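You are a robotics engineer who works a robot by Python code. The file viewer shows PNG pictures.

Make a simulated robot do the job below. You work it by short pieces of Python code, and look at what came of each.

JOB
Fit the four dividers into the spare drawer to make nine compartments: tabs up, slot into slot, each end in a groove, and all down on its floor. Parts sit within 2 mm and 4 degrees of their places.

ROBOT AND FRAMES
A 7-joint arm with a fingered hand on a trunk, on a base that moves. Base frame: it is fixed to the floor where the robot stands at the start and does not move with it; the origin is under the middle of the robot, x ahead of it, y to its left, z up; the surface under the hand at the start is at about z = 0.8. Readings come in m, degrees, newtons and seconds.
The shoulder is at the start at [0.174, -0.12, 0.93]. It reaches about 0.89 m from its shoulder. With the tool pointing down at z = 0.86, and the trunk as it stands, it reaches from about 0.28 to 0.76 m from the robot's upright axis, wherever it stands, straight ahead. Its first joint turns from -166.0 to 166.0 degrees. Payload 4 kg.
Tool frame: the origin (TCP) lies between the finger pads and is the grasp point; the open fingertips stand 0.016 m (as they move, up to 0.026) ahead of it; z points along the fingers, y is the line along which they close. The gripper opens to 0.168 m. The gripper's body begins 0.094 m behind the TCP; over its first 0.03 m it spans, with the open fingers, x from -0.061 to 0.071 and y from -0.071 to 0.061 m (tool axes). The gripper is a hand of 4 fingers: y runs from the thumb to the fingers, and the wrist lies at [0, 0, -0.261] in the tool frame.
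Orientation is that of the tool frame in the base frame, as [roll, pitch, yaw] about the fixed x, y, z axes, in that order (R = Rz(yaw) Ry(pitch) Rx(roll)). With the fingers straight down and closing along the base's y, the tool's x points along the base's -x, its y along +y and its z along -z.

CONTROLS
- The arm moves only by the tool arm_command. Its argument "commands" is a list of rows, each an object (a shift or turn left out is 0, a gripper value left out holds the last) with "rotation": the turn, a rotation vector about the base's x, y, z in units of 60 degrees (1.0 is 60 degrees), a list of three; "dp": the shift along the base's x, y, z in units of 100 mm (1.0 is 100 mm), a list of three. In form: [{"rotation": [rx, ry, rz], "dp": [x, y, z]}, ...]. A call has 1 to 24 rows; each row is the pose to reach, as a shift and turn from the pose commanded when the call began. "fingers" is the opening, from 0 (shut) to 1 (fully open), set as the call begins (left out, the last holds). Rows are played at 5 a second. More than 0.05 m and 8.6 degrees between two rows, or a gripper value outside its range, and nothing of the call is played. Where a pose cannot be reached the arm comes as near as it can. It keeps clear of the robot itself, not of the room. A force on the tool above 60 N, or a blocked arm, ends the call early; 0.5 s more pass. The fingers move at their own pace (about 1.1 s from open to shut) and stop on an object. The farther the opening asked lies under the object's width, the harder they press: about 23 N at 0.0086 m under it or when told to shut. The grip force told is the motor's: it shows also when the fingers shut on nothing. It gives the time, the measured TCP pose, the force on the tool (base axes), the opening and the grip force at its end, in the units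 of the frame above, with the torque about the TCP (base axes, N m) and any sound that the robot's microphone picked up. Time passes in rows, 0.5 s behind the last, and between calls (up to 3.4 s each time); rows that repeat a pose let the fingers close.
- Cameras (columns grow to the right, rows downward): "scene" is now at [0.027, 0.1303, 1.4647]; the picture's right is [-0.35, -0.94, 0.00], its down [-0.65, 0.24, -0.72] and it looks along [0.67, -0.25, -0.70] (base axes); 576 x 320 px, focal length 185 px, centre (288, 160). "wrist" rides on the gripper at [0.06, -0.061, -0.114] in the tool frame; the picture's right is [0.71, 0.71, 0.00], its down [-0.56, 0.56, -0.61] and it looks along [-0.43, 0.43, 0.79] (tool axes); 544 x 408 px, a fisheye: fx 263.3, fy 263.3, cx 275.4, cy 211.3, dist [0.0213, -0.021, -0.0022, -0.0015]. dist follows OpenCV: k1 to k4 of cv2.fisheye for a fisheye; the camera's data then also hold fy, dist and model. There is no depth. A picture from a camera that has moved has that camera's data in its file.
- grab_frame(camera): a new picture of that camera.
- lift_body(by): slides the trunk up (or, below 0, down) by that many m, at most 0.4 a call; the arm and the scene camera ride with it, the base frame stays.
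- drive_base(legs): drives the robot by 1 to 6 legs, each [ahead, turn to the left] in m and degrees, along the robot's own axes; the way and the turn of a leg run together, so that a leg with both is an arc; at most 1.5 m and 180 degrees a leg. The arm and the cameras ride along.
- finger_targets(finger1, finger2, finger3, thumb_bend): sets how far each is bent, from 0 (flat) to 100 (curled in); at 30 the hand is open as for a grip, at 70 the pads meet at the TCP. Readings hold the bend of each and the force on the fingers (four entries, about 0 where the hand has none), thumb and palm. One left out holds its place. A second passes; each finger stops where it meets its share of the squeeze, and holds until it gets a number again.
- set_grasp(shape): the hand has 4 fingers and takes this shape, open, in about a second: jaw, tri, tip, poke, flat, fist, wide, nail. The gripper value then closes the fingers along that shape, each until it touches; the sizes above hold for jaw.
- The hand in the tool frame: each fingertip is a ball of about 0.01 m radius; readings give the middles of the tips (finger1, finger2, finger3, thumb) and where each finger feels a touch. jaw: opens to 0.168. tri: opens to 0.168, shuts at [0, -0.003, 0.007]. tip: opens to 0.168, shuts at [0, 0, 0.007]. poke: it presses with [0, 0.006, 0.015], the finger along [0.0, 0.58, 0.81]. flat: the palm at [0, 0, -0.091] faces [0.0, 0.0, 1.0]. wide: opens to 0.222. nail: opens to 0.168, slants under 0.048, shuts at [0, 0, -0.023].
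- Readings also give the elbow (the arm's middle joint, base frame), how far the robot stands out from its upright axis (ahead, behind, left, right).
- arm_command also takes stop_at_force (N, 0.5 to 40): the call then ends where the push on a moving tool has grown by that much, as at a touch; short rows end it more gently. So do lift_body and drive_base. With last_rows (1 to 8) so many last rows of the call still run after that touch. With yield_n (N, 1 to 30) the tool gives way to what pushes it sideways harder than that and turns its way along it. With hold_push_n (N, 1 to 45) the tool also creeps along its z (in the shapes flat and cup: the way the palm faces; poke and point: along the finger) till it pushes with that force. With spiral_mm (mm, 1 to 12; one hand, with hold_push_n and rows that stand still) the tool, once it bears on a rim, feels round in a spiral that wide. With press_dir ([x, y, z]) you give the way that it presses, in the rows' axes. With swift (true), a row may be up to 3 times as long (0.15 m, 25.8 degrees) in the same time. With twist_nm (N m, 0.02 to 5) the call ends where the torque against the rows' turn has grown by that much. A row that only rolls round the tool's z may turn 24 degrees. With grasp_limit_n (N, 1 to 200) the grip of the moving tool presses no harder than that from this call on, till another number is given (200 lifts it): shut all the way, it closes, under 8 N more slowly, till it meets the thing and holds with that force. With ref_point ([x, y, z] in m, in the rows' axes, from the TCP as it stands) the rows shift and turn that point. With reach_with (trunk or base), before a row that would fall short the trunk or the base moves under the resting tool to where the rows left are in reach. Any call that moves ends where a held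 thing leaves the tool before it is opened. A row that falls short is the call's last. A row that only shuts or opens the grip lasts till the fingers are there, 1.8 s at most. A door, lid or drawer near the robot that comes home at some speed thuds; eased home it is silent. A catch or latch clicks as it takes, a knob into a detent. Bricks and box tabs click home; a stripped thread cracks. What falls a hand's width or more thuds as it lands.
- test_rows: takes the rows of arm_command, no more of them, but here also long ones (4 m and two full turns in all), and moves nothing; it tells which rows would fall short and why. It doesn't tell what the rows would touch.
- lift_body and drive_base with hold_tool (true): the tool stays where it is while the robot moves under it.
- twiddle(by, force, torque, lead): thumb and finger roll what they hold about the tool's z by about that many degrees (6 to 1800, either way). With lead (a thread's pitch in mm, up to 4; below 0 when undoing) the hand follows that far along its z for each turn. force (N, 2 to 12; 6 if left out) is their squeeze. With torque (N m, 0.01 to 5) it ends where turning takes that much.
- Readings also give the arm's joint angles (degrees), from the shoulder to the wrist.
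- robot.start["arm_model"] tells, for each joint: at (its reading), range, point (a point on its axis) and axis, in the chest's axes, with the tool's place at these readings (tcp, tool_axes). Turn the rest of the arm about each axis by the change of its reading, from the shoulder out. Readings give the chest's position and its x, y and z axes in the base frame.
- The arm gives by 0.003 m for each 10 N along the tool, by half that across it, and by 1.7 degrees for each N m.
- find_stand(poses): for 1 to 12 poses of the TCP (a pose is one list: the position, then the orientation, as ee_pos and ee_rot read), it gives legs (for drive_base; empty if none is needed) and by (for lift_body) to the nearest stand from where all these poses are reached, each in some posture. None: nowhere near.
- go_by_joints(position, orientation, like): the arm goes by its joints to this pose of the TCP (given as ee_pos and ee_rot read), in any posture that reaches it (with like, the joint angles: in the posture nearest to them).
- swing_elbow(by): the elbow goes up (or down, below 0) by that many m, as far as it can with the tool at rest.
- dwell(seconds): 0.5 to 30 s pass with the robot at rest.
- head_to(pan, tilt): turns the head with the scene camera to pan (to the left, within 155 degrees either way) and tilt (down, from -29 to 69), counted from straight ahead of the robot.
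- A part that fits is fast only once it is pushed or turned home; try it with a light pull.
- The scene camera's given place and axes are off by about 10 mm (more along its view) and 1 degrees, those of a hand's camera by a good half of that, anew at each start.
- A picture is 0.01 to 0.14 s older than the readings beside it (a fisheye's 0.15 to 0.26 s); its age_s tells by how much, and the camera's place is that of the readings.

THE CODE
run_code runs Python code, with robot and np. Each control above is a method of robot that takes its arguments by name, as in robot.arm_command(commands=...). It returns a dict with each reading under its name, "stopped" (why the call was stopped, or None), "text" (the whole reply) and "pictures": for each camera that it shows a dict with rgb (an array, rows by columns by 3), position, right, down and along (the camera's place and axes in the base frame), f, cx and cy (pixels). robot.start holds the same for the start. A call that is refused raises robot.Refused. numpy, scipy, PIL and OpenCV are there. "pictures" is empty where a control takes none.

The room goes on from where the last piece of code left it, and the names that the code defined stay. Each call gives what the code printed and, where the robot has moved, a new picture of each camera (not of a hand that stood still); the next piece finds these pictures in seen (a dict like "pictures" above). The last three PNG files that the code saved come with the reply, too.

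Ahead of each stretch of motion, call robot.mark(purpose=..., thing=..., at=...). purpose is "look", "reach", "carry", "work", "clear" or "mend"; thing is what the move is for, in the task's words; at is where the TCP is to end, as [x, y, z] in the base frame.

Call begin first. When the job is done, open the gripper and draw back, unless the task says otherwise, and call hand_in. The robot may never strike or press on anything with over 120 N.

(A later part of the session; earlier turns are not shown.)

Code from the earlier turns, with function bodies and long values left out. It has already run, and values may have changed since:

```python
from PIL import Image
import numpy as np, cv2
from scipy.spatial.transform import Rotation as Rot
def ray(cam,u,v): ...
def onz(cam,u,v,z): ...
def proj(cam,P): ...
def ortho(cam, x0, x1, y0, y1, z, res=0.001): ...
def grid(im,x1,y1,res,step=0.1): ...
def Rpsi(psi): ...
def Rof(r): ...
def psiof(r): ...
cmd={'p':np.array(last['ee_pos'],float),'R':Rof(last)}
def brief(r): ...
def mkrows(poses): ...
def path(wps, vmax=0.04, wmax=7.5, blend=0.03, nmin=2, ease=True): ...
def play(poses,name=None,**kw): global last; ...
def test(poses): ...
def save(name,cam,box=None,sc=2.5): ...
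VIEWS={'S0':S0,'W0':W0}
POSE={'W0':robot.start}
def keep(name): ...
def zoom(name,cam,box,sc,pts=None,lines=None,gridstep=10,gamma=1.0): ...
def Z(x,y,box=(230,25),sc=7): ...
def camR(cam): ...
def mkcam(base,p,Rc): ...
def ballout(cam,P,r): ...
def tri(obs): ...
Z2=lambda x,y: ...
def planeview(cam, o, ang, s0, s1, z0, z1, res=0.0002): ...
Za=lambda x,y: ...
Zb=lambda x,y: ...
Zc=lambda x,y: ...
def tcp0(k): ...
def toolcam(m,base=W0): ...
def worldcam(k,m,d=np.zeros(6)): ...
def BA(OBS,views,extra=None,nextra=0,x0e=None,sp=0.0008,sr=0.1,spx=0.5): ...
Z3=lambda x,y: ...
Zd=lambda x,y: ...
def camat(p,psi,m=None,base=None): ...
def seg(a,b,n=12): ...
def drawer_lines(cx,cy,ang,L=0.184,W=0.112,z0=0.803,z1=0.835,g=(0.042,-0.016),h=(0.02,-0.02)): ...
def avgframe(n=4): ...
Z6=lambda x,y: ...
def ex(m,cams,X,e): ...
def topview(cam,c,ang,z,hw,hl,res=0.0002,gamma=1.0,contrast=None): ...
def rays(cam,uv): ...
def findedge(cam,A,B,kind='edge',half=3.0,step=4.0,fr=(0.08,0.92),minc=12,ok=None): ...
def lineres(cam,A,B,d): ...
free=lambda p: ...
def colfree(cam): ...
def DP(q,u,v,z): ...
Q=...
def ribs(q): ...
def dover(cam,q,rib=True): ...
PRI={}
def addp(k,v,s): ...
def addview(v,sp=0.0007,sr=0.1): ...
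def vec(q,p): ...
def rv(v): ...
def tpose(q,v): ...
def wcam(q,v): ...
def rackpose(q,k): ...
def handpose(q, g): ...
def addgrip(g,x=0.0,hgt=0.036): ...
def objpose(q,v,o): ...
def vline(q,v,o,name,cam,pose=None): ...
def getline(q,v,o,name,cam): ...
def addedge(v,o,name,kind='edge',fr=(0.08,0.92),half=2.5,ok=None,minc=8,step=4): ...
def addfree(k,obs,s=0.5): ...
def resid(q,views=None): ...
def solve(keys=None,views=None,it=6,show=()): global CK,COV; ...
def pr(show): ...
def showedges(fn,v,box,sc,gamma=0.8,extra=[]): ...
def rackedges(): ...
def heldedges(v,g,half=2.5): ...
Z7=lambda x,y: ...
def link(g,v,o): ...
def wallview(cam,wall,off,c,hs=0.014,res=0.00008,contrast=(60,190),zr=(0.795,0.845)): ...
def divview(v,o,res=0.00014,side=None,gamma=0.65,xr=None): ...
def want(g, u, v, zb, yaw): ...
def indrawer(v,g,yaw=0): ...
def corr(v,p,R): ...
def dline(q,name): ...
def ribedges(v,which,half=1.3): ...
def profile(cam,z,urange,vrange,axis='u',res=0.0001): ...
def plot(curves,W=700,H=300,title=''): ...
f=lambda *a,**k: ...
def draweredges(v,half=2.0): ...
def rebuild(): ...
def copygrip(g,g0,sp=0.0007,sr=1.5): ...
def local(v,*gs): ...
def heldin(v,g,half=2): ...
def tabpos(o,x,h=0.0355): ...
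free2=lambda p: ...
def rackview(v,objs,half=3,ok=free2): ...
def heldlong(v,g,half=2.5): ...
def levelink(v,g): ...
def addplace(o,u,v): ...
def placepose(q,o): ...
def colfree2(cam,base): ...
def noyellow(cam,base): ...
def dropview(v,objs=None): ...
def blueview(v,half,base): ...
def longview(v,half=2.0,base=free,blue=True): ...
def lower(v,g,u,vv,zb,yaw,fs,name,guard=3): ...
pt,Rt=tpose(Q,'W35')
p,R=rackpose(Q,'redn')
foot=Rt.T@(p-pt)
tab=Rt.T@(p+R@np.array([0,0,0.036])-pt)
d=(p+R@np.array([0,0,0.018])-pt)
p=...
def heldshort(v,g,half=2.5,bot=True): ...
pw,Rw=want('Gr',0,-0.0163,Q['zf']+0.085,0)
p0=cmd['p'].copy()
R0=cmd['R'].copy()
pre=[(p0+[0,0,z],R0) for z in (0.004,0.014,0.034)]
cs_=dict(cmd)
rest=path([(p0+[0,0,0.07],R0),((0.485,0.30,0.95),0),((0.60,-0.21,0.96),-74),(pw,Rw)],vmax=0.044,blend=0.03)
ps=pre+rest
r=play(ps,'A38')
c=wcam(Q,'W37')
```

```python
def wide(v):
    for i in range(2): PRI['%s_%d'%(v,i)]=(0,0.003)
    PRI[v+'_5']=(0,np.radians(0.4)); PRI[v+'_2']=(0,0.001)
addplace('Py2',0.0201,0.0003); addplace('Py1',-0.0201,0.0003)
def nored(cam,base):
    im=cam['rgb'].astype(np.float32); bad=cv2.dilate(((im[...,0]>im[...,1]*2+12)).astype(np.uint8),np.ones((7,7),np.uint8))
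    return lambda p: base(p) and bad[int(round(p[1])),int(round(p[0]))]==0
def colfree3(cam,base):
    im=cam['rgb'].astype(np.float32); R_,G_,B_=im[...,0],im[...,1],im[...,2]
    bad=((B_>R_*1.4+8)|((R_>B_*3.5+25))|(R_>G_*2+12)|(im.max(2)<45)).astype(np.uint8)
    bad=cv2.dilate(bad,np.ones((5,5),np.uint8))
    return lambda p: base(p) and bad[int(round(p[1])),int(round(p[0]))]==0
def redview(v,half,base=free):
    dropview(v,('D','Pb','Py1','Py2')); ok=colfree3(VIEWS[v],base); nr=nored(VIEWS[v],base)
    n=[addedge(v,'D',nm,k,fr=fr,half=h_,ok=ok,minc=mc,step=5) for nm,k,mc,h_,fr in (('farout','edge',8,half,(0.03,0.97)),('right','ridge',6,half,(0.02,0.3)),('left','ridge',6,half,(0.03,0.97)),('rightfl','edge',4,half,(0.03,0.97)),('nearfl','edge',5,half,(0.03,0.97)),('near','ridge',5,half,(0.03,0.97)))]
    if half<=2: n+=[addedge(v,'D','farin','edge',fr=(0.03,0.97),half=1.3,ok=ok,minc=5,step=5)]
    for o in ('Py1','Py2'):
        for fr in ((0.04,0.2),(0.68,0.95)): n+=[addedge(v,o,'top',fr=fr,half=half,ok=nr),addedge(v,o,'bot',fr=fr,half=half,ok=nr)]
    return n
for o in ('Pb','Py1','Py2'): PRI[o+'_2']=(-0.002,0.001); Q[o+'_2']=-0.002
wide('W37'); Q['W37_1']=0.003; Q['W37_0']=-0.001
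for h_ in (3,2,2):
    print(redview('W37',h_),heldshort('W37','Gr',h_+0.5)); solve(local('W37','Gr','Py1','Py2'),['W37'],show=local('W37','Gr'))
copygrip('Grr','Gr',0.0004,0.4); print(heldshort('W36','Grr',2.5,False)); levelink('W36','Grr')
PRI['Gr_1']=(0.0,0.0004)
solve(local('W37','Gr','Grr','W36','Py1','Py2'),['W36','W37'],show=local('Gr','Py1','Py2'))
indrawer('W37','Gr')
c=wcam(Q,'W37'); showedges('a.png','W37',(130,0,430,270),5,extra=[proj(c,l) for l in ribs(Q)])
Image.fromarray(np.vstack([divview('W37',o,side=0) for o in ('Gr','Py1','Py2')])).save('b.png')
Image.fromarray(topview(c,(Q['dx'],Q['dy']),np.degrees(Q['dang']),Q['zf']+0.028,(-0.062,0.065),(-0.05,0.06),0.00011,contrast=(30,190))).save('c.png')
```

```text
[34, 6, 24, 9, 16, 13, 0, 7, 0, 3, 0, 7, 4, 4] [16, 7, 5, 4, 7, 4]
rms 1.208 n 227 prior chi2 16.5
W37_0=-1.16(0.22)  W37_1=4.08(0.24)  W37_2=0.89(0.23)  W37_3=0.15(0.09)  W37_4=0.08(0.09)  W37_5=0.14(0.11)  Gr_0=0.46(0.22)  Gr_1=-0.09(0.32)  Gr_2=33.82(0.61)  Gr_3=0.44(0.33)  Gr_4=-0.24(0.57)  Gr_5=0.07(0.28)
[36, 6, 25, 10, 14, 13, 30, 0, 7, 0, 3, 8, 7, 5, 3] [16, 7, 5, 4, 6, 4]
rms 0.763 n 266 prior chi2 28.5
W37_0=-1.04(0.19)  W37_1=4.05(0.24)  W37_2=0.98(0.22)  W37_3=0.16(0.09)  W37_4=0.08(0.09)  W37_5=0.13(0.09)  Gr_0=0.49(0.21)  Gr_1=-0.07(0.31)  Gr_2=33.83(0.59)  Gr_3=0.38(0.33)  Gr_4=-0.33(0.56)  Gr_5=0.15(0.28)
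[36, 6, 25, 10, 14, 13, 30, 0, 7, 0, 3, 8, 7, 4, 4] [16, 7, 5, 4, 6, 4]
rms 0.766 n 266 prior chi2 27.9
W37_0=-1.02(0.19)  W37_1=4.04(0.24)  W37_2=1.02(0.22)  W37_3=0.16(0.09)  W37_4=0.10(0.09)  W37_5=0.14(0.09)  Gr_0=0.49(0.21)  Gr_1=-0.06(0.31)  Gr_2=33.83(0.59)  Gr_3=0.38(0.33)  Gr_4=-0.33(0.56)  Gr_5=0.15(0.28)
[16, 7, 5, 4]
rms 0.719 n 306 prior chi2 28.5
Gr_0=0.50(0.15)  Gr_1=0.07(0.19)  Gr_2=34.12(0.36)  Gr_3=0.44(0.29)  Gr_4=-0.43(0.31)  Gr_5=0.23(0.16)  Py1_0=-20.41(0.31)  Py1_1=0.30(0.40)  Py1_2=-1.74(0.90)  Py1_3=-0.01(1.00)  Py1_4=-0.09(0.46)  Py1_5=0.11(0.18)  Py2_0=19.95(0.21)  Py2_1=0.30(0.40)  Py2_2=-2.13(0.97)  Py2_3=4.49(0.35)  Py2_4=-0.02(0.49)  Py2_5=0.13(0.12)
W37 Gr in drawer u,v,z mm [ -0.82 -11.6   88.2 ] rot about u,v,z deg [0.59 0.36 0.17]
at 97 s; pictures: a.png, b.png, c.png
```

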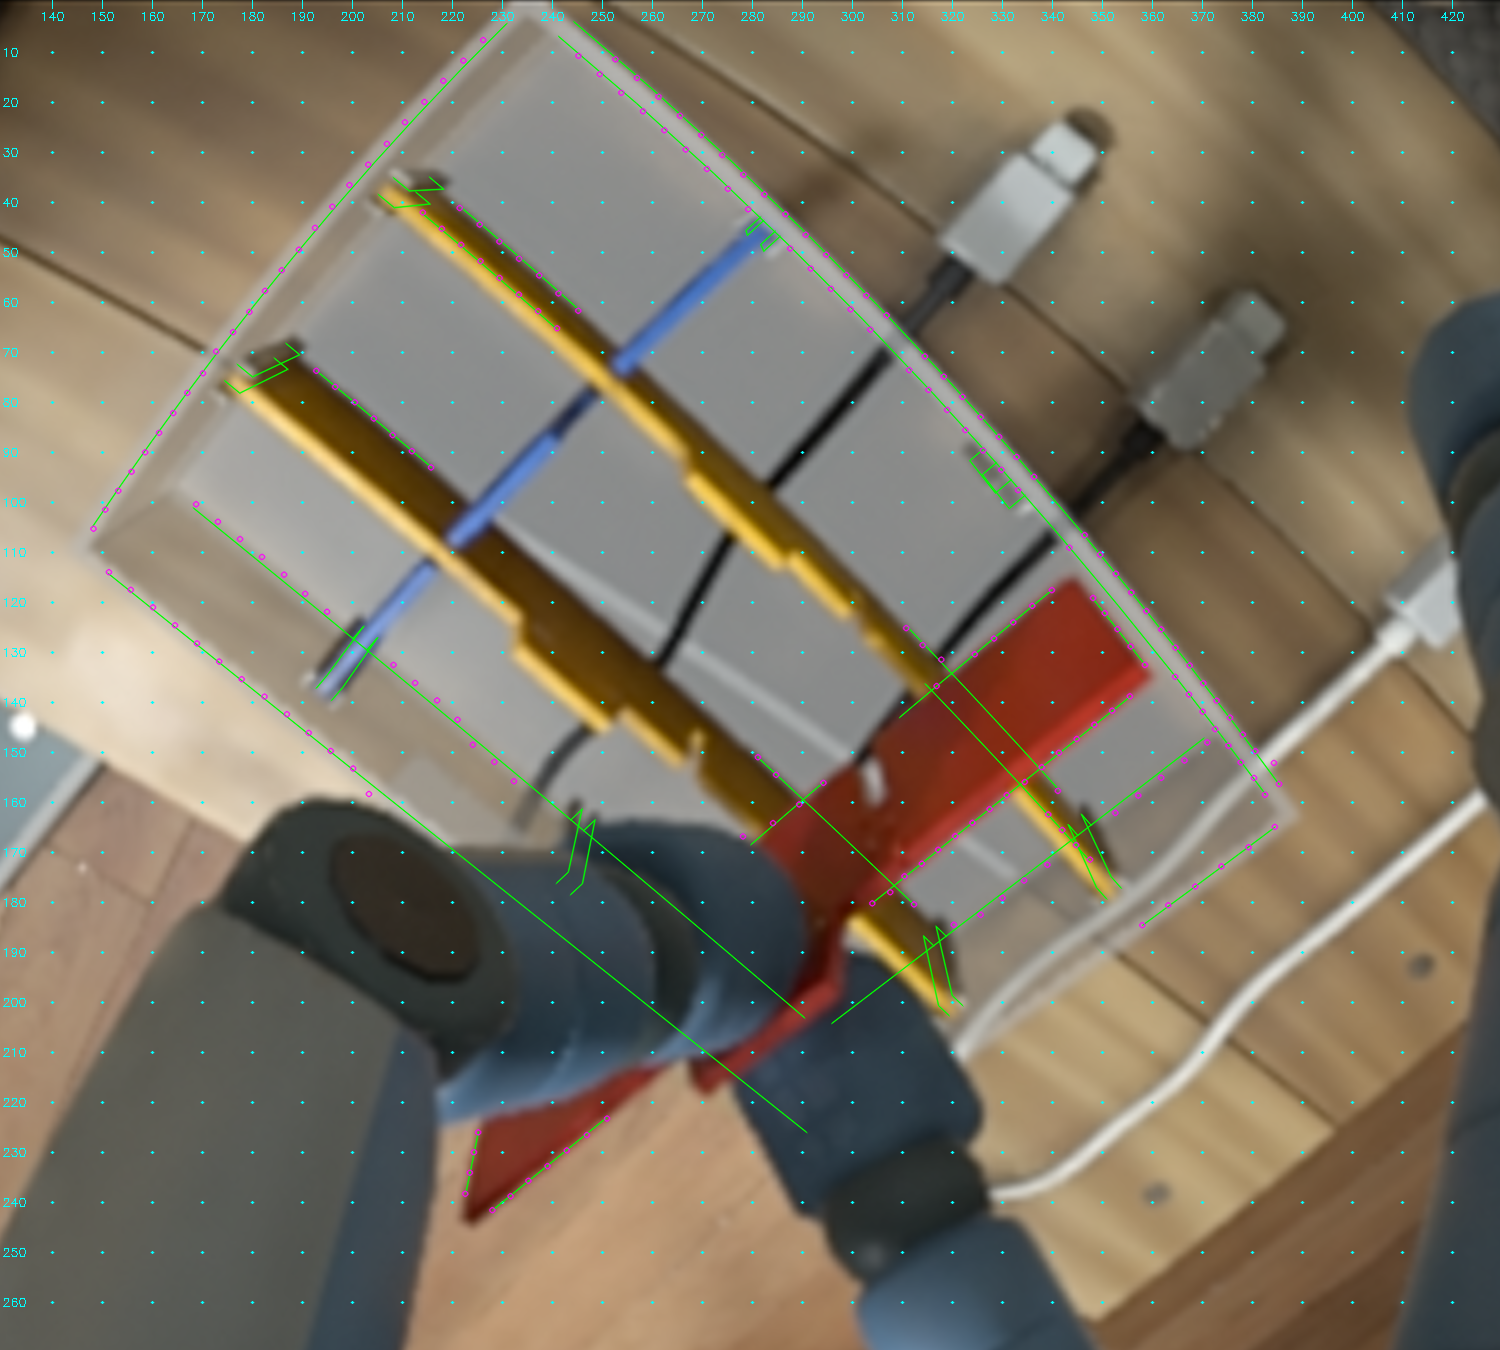

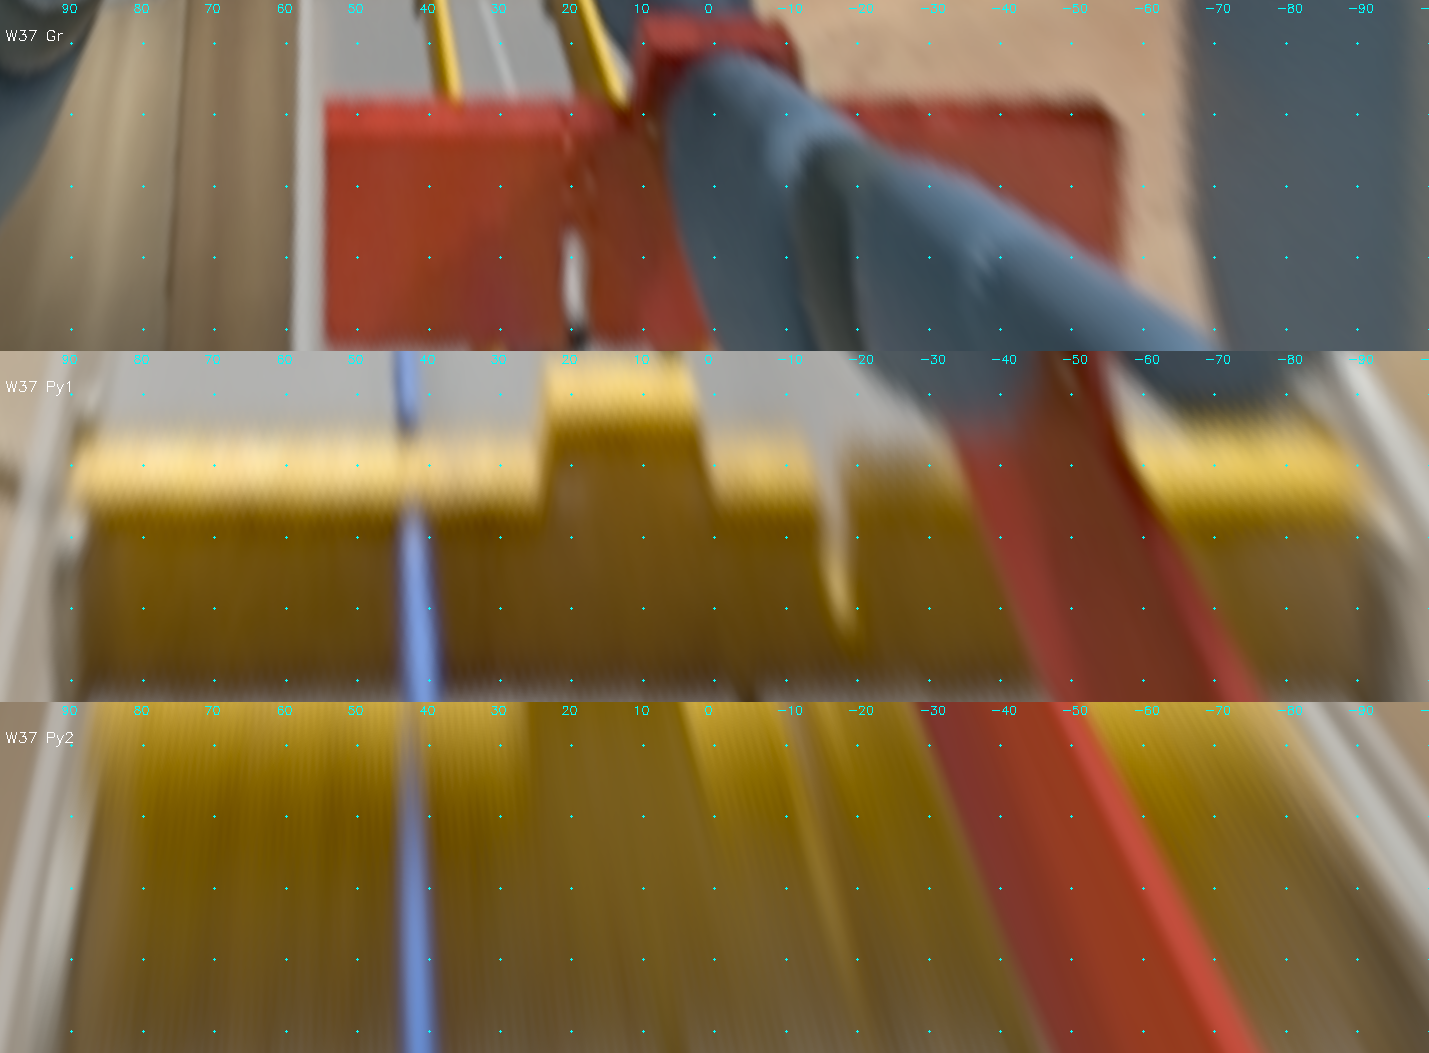

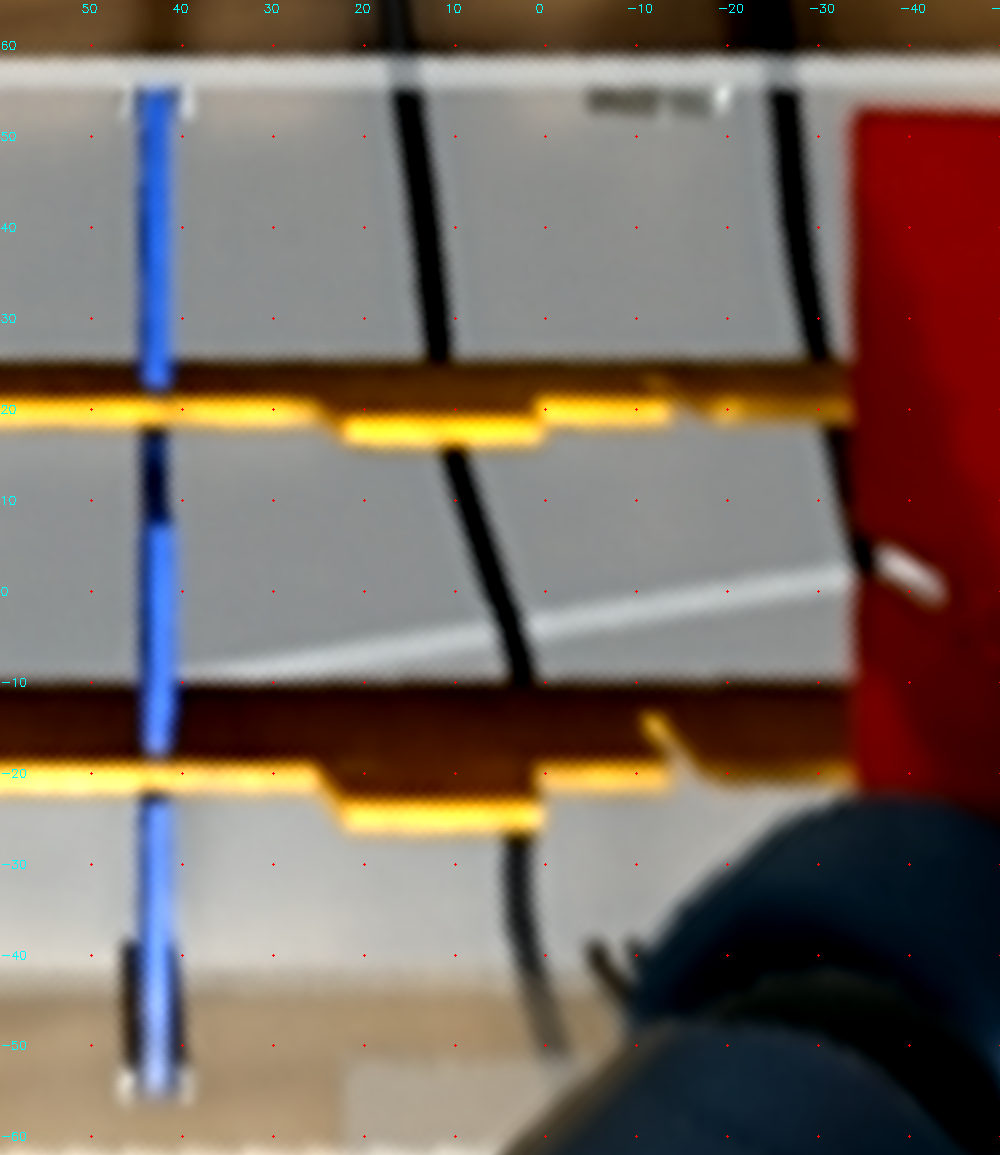

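```python
c=wcam(Q,'W37'); Z37=lambda x,y:Z(x,y,(130,0),5)
for k,uv in (('screw',Z37(1157,1194)),('bp1',Z37(996,286)),('bp2',Z37(1185,450))):
    X_=np.array([Q['%s#%d'%(k,i)] for i in range(3)]); print(k,((onz(c,*uv,X_[2])-X_)*1e3).round(1))
def redview(v,half,base=free):
    dropview(v,('D','Pb','Py1','Py2')); ok=colfree3(VIEWS[v],base); nr=nored(VIEWS[v],base)
    n=[addedge(v,'D',nm,k,fr=fr,half=h_,ok=ok,minc=mc,step=5) for nm,k,mc,h_,fr in (('farout','edge',8,half,(0.03,0.97)),('right','ridge',6,half,(0.02,0.3)),('left','ridge',6,half,(0.03,0.97)),('rightfl','edge',4,half,(0.03,0.97)),('nearfl','edge',5,half,(0.03,0.97)),('near','ridge',5,half,(0.03,0.97)))]
    if half<=2: n+=[addedge(v,'D','farin','edge',fr=(0.03,0.97),half=1.3,ok=ok,minc=5,step=5)]
    for o in ('Py1','Py2'):
        for fr in ((0.04,0.2),(0.68,0.95)): n+=[addedge(v,o,'bot',fr=fr,half=half,ok=nr)]
    for fr in ((0.07,0.26),(0.75,0.93)): n+=[addedge(v,'Pb','top',fr=fr,half=half)]
    return n
Q['Py2_3']=0; redview('W37',2); solve(local('W37','Py1','Py2'),['W37'],show=local('W37')); indrawer('W37','Gr')
p,R=corr('W37',*want('Gr',0,-0.0162,Q['zr']+0.003,0)); print(p-cmd['p'])
r=play(path([(p,R)],vmax=0.018),'A39')
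keep('38'); VIEWS['W38']=avgframe(6); addview('W38'); wide('W38')
for i in (0,1,5): Q['W38_%d'%i]=Q['W37_%d'%i]*0.7
for h_ in (3,2,2):
    print(redview('W38',h_)); solve(local('W38'),['W38'],show=local('W38'))
print(heldshort('W38','Gr',2)); solve(local('W37','Gr','Grr','W36','W38'),['W36','W37','W38'],show=local('Gr'))
indrawer('W38','Gr')
c=wcam(Q,'W38'); showedges('a.png','W38',(120,0,420,270),5,extra=[proj(c,l) for l in ribs(Q)])
Image.fromarray(topview(c,(Q['dx'],Q['dy']),np.degrees(Q['dang']),Q['zf']+0.028,(-0.062,0.065),(-0.05,0.06),0.00011,contrast=(30,190))).save('c.png')
```

```text
screw [ 0.1 -0.3  0. ]
bp1 [-1.3  1.   0. ]
bp2 [-1.2  2.8  0. ]
rms 0.762 n 271 prior chi2 8.1
W37_0=-0.94(0.19)  W37_1=3.93(0.20)  W37_2=0.94(0.22)  W37_3=0.16(0.09)  W37_4=0.13(0.09)  W37_5=0.15(0.08)
W37 Gr in drawer u,v,z mm [ -0.77 -11.72  88.11] rot about u,v,z deg [0.6  0.39 0.18]
[ 0.00079773 -0.0040183  -0.04658264]
t 98.1 stop None pos [0.6211, -0.3248, 0.8832] psi -86.01 zax [ 0.0098 -0.0151 -0.9998] F [-1.0, 0.7, -0.3] M [0.03, 0.01, 0.03] gap 0.0015 ff 16.3 q [21.9, 10.6, 39.8, 66.2, 1.2, 73.1, 52.4]
[39, 7, 9, 10, 11, 25, 9, 0, 9, 6, 0, 3]
rms 2.052 n 193 prior chi2 1.0
W38_0=-0.51(0.13)  W38_1=0.51(0.19)  W38_2=0.42(0.16)  W38_3=0.08(0.09)  W38_4=0.03(0.09)  W38_5=0.11(0.07)
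[40, 7, 27, 11, 12, 24, 37, 8, 0, 9, 5, 8, 4]
rms 0.591 n 257 prior chi2 4.1
W38_0=-0.46(0.11)  W38_1=0.06(0.12)  W38_2=0.40(0.15)  W38_3=0.18(0.08)  W38_4=0.09(0.08)  W38_5=0.07(0.06)
[39, 7, 27, 11, 12, 24, 38, 8, 0, 9, 5, 8, 6]
rms 0.588 n 259 prior chi2 3.8
W38_0=-0.47(0.11)  W38_1=0.09(0.12)  W38_2=0.40(0.15)  W38_3=0.17(0.08)  W38_4=0.08(0.08)  W38_5=0.06(0.06)
[16, 7, 5, 4, 6, 3]
rms 0.657 n 538 prior chi2 12.0
Gr_0=0.51(0.12)  Gr_1=0.02(0.17)  Gr_2=34.02(0.31)  Gr_3=0.39(0.21)  Gr_4=-0.45(0.27)  Gr_5=0.21(0.14)
W38 Gr in drawer u,v,z mm [  1.41 -21.39  40.58] rot about u,v,z deg [-0.26  0.   -0.43]
at 98 s; pictures: scene, wrist, a.png, c.png
```

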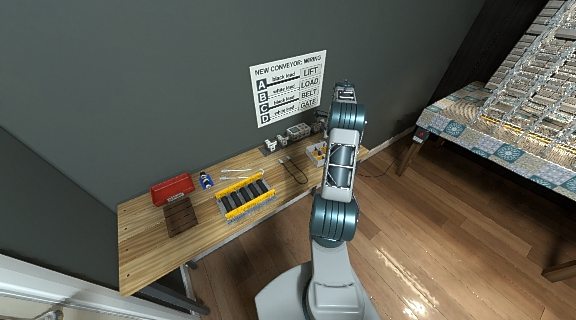

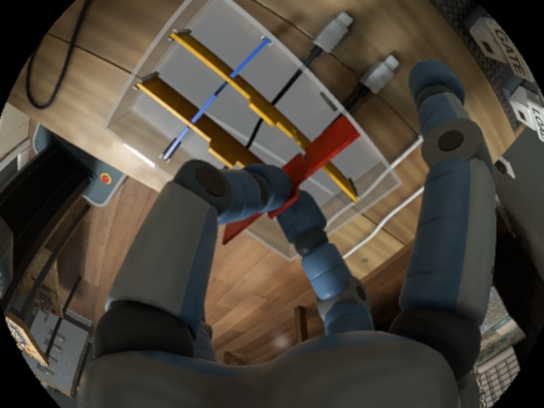

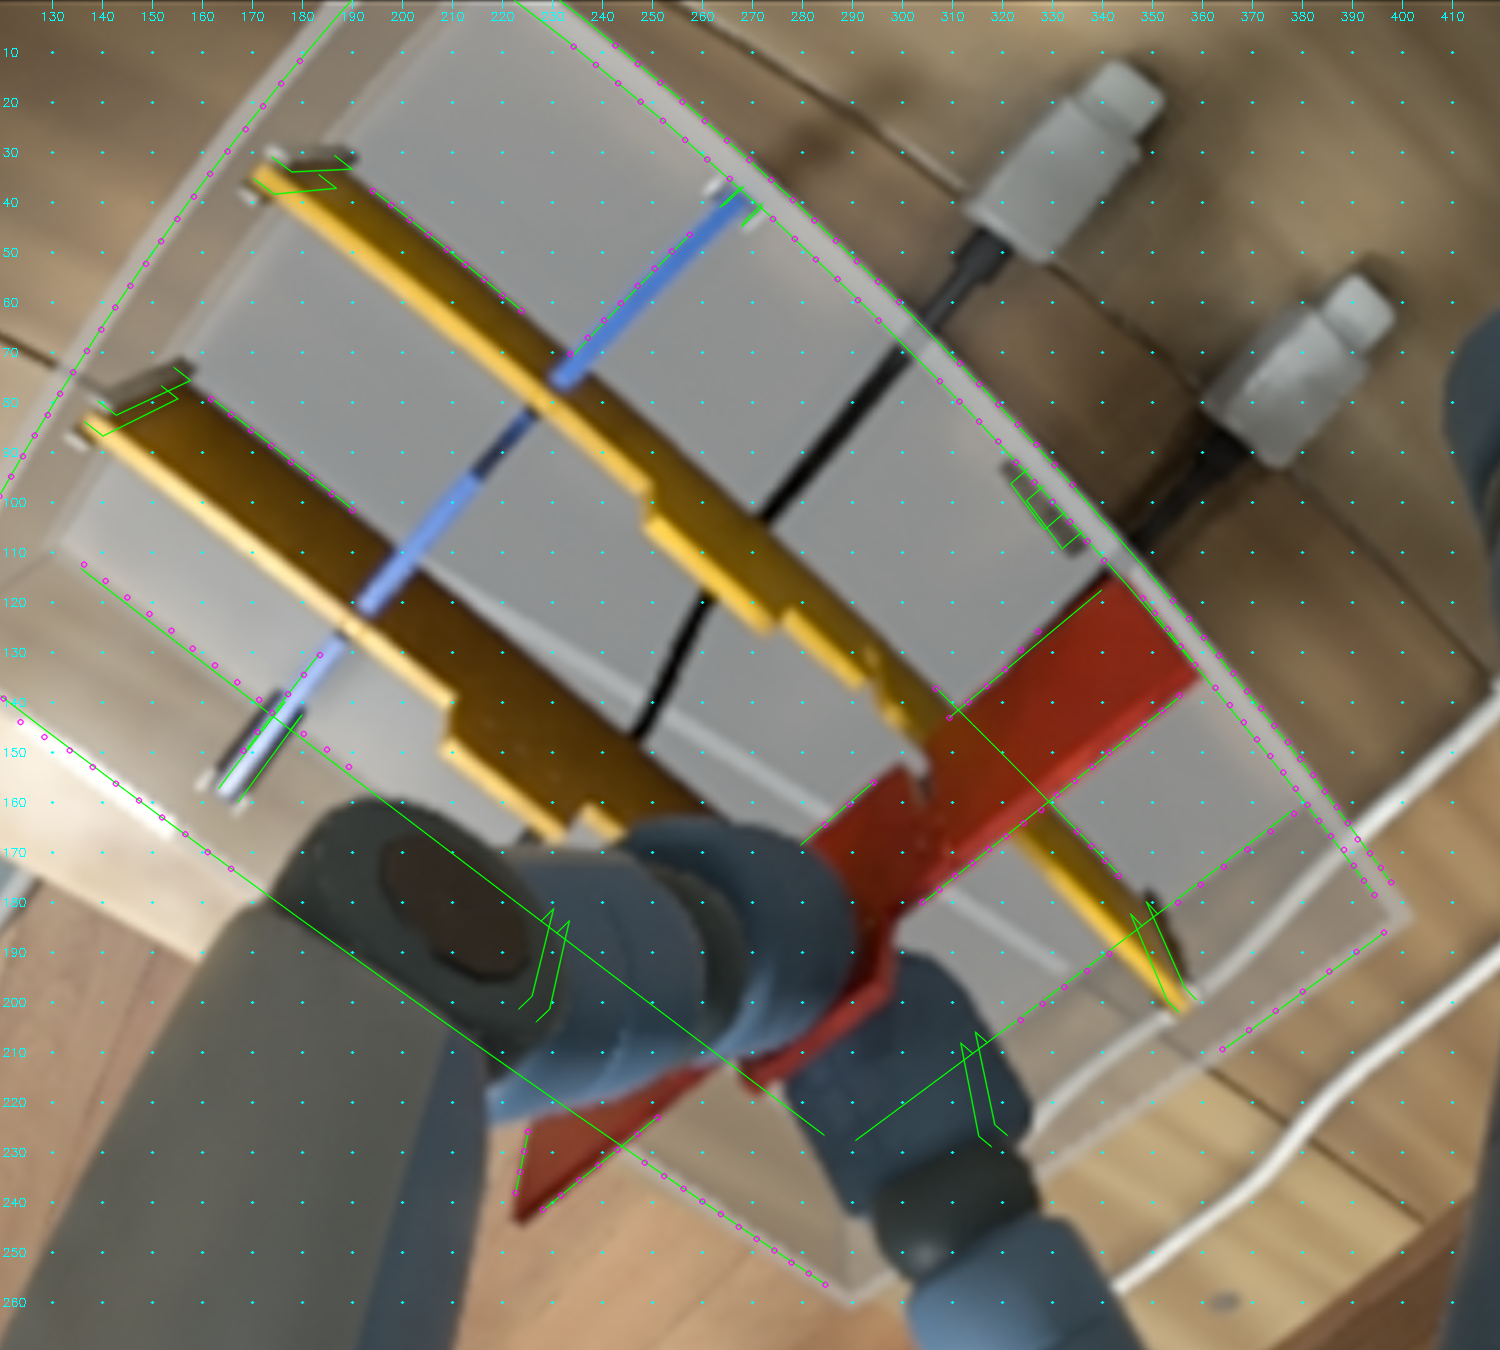

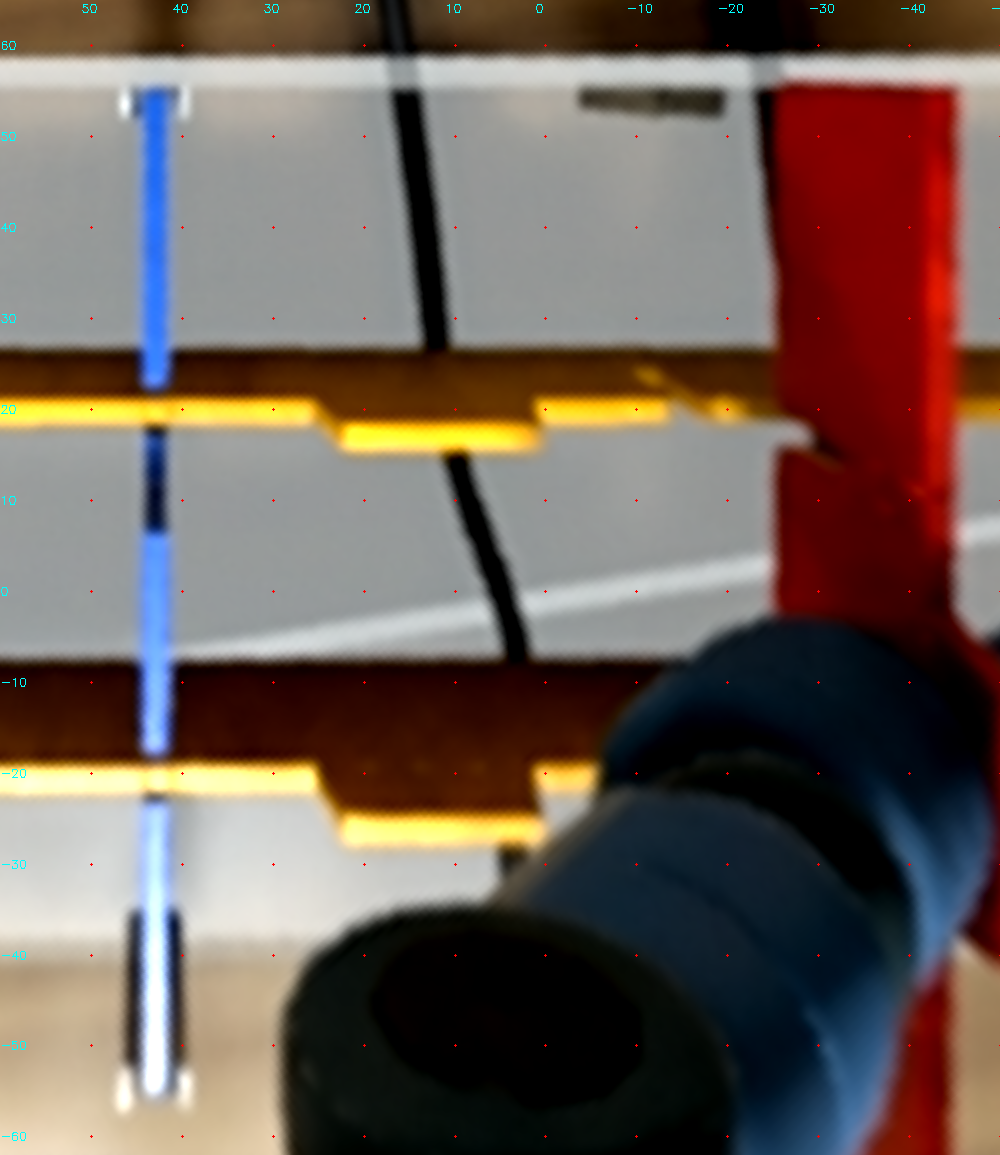

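```python
p,R=corr('W38',*want('Gr',0.0001,-0.0163,Q['zf']+0.0402,0)); print((p-cmd['p'])*1e3)
ps=path([(p,R)],nmin=2); ps.append(ps[-1])
r=play(ps,'A40')
keep('39'); VIEWS['W39']=avgframe(6); addview('W39'); wide('W39')
for h_ in (3,2,2):
    print(redview('W39',h_)); solve(local('W39'),['W39'],show=local('W39'))
indrawer('W39','Gr')
c=wcam(Q,'W39')
Image.fromarray(topview(c,(Q['dx'],Q['dy']),np.degrees(Q['dang']),Q['zf']+0.028,(-0.012,0.065),(-0.045,0.02),0.00007,contrast=(30,190))).save('c.png')
```

```text
[-1.67902077  4.79285291 -0.3812418 ]
t 99.0 stop None pos [0.6208, -0.3205, 0.8822] psi -85.61 zax [ 0.0145 -0.0059 -0.9999] F [0.0, -0.2, -0.3] M [0.0, 0.01, 0.03] gap 0.0015 ff 15.7 q [21.7, 11.0, 39.1, 67.4, -0.4, 72.6, 53.3]
[38, 7, 28, 11, 10, 24, 9, 0, 9, 5, 4, 5]
rms 1.206 n 215 prior chi2 7.2
W39_0=0.05(0.13)  W39_1=0.11(0.13)  W39_2=-1.49(0.16)  W39_3=0.17(0.08)  W39_4=0.13(0.09)  W39_5=0.22(0.06)
[37, 7, 28, 11, 10, 24, 39, 9, 0, 9, 5, 8, 6]
rms 0.666 n 258 prior chi2 8.2
W39_0=0.09(0.11)  W39_1=0.07(0.12)  W39_2=-1.43(0.15)  W39_3=0.20(0.08)  W39_4=0.14(0.08)  W39_5=0.22(0.06)
[38, 7, 28, 11, 10, 24, 39, 9, 0, 9, 5, 8, 6]
rms 0.664 n 259 prior chi2 8.2
W39_0=0.09(0.11)  W39_1=0.07(0.12)  W39_2=-1.43(0.15)  W39_3=0.20(0.08)  W39_4=0.14(0.08)  W39_5=0.22(0.06)
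W39 Gr in drawer u,v,z mm [  0.86 -16.57  38.99] rot about u,v,z deg [ 0.21 -0.19  0.18]
at 99 s; pictures: scene, wrist, c.png
```

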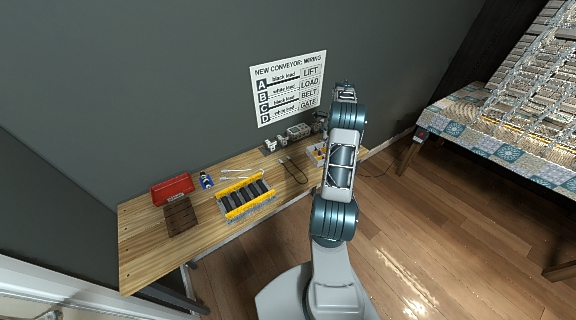

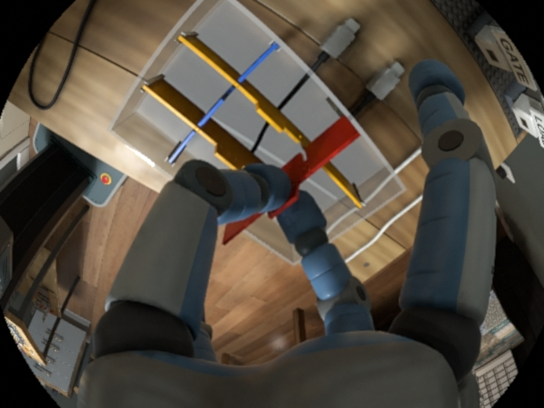

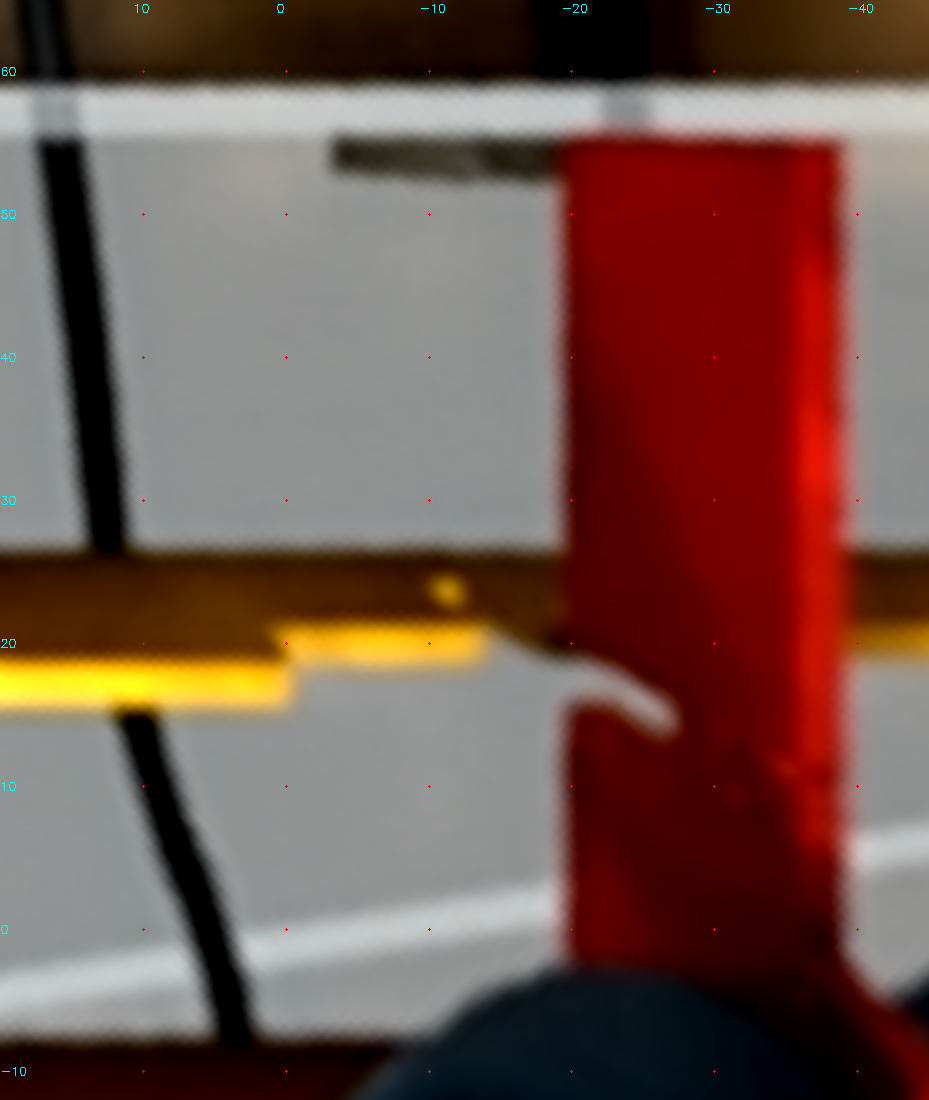

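```python
p,R=corr('W39',*want('Gr',-0.0002,-0.0163,Q['zf']+0.023,0)); p0=cmd['p'].copy(); print((p-p0)*1e3)
ps=[(np.r_[p[:2],p0[2]+(p[2]-p0[2])*f],cmd['R']) for f in (0.0,0.12,0.35,0.6,0.85,1.0)]
r=play(ps,'A41',stop_at_force=3); print(r['finger forces'])
keep('40'); VIEWS['W40']=avgframe(6); addview('W40'); wide('W40')
for h_ in (3,2,2):
    print(redview('W40',h_)); solve(local('W40'),['W40'],show=local('W40'))
copygrip('Grb','Gr'); print(heldshort('W40','Grb',2)); solve(local('W40','Grb'),['W40'],show=local('Grb'))
indrawer('W40','Grb'); indrawer('W40','Gr')
c=wcam(Q,'W40'); zoom('a.png',c,(190,60,420,280),6.5,gamma=0.8);
```

```text
[ -0.95733058   0.34584738 -15.98535799]
t 101.0 stop stopped in row 6: the force on the tool changed by as much as was asked; the commanded pose now lies on the row's line, as far along as the tool got pos [0.6187, -0.3194, 0.8685] psi -85.50 zax [ 0.0143 -0.0041 -0.9999] F [0.4, -0.1, 1.7] M [-0.01, -0.01, 0.03] gap 0.0016 ff 16.1 q [21.4, 11.4, 39.3, 70.0, -0.5, 69.9, 53.1]
[0.0, 14.7, 0.0, 0.0, 14.6, 0.0]
[34, 8, 30, 11, 14, 27, 9, 0, 10, 8, 2, 3]
rms 0.788 n 221 prior chi2 6.2
W40_0=-0.36(0.11)  W40_1=0.03(0.11)  W40_2=-0.96(0.14)  W40_3=0.18(0.08)  W40_4=0.14(0.08)  W40_5=0.18(0.06)
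[32, 8, 30, 11, 15, 28, 44, 9, 0, 10, 8, 9, 6]
rms 0.623 n 275 prior chi2 7.8
W40_0=-0.28(0.09)  W40_1=0.04(0.10)  W40_2=-0.80(0.13)  W40_3=0.23(0.08)  W40_4=0.12(0.08)  W40_5=0.18(0.05)
[32, 8, 30, 11, 15, 29, 44, 9, 0, 10, 8, 9, 6]
rms 0.616 n 276 prior chi2 7.8
W40_0=-0.29(0.09)  W40_1=0.05(0.10)  W40_2=-0.78(0.13)  W40_3=0.24(0.08)  W40_4=0.12(0.08)  W40_5=0.19(0.05)
[9, 7, 2, 4, 9, 3]
rms 0.601 n 316 prior chi2 7.8
Grb_0=0.37(0.16)  Grb_1=0.10(0.20)  Grb_2=33.92(0.38)  Grb_3=0.39(0.27)  Grb_4=3.01(0.52)  Grb_5=-0.14(0.23)
W40 Grb in drawer u,v,z mm [  0.82 -15.22  25.25] rot about u,v,z deg [ 0.33 -3.7   0.55]
W40 Gr in drawer u,v,z mm [ -1.09 -15.16  25.09] rot about u,v,z deg [ 0.32 -0.24  0.19]
at 104 s; pictures: scene, wrist, a.png
```

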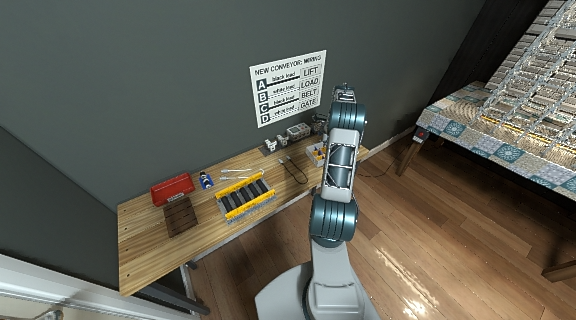

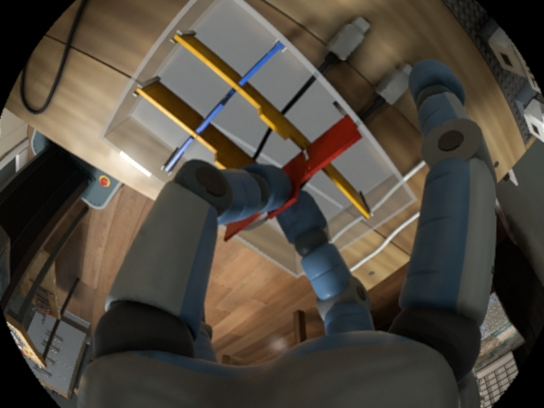

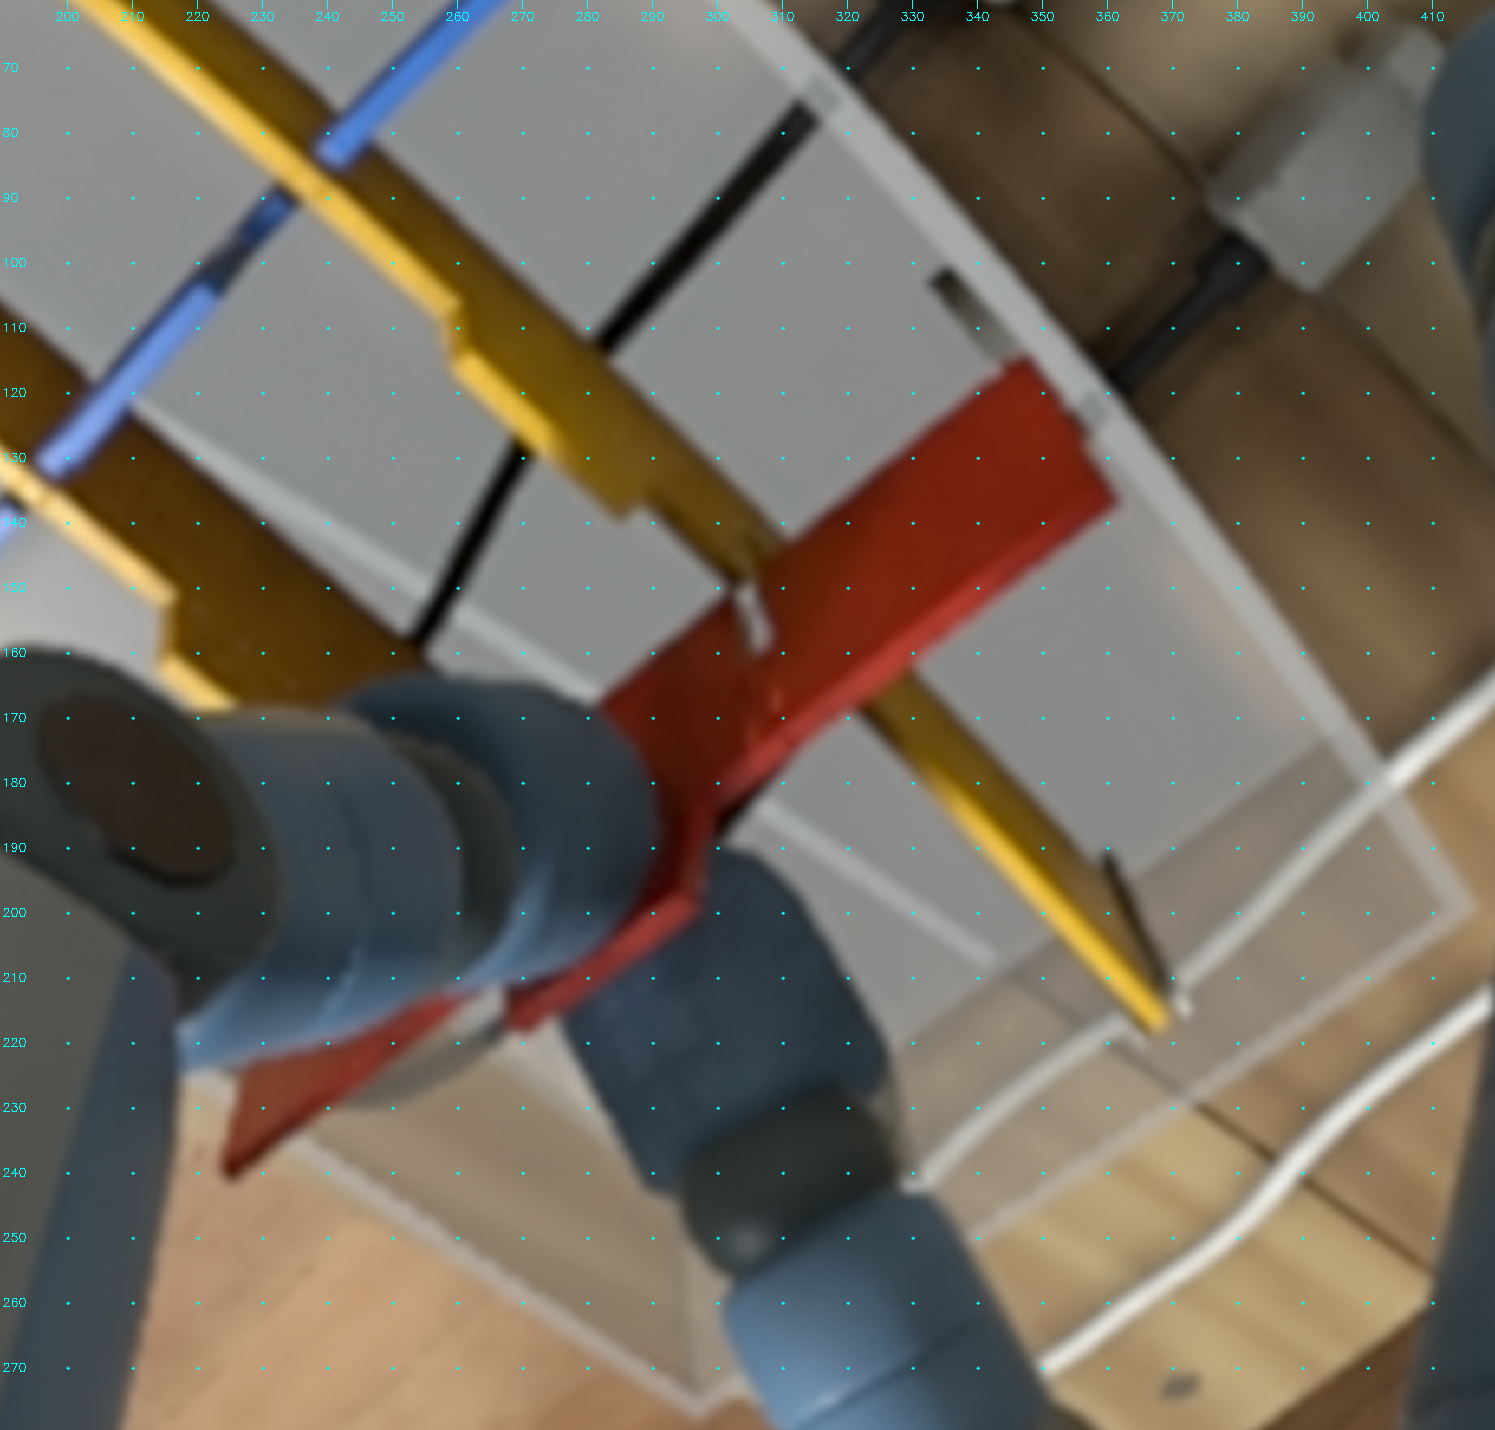

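```python
robot.mark(purpose='mend',thing='red divider',at=[0.622,-0.3205,0.873])
p,R=corr('W40',*want('Grb',0.0001,-0.0163,Q['zf']+0.030,0)); print((p-cmd['p'])*1e3,np.degrees(Rot.from_matrix(R@cmd['R'].T).as_rotvec()))
ps=path([(p,R)],nmin=3); ps.append(ps[-1])
r=play(ps,'A42',stop_at_force=4); print(r['finger forces'])
keep('41'); VIEWS['W41']=avgframe(6); addview('W41'); wide('W41')
for h_ in (3,2,2):
    print(redview('W41',h_)); solve(local('W41'),['W41'],show=local('W41'))
copygrip('Grc','Grb')
for _ in range(2): print(heldshort('W41','Grc',2)); solve(local('W41','Grc'),['W41'],show=local('Grc'))
indrawer('W41','Grc')
c=wcam(Q,'W41'); showedges('a.png','W41',(190,60,420,280),6.5,gamma=0.8,extra=[proj(c,l) for l in ribs(Q)]);
```

```text
[ 1.91413391 -0.69272883  4.83499338] [-0.60485644  3.66236969 -0.54748613]
t 105.5 stop None pos [0.6214, -0.3202, 0.8733] psi -86.06 zax [-0.053  -0.0176 -0.9984] F [-0.5, 0.2, 0.4] M [-0.03, 0.0, 0.0] gap 0.0016 ff 15.8 q [21.9, 7.5, 43.5, 62.0, 10.2, 76.4, 46.8]
[0.2, 14.6, 0.1, 0.0, 14.6, 0.1]
[43, 8, 28, 11, 11, 26, 9, 0, 10, 7, 1, 4]
rms 1.081 n 229 prior chi2 2.9
W41_0=0.15(0.12)  W41_1=0.41(0.13)  W41_2=-1.10(0.14)  W41_3=0.11(0.08)  W41_4=-0.02(0.08)  W41_5=0.23(0.07)
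[28, 8, 28, 11, 11, 26, 41, 9, 0, 10, 7, 9, 6]
rms 0.644 n 265 prior chi2 4.3
W41_0=0.36(0.09)  W41_1=0.35(0.10)  W41_2=-0.92(0.13)  W41_3=0.17(0.08)  W41_4=0.03(0.08)  W41_5=0.22(0.05)
[31, 8, 28, 11, 11, 26, 41, 9, 0, 10, 7, 9, 6]
rms 0.623 n 268 prior chi2 4.4
W41_0=0.36(0.09)  W41_1=0.38(0.10)  W41_2=-0.88(0.13)  W41_3=0.18(0.08)  W41_4=0.02(0.08)  W41_5=0.22(0.05)
[16, 7, 5, 4, 10, 4]
rms 0.663 n 320 prior chi2 4.4
Grc_0=0.68(0.17)  Grc_1=-0.12(0.20)  Grc_2=33.81(0.39)  Grc_3=0.23(0.27)  Grc_4=1.06(0.47)  Grc_5=0.05(0.22)
[16, 7, 5, 4, 8, 4]
rms 0.594 n 318 prior chi2 4.4
Grc_0=0.73(0.19)  Grc_1=-0.11(0.20)  Grc_2=33.83(0.38)  Grc_3=0.25(0.27)  Grc_4=0.91(0.46)  Grc_5=0.14(0.22)
W41 Grc in drawer u,v,z mm [  0.14 -16.24  29.26] rot about u,v,z deg [-0.31  2.26 -0.25]
at 106 s; pictures: scene, wrist, a.png
```

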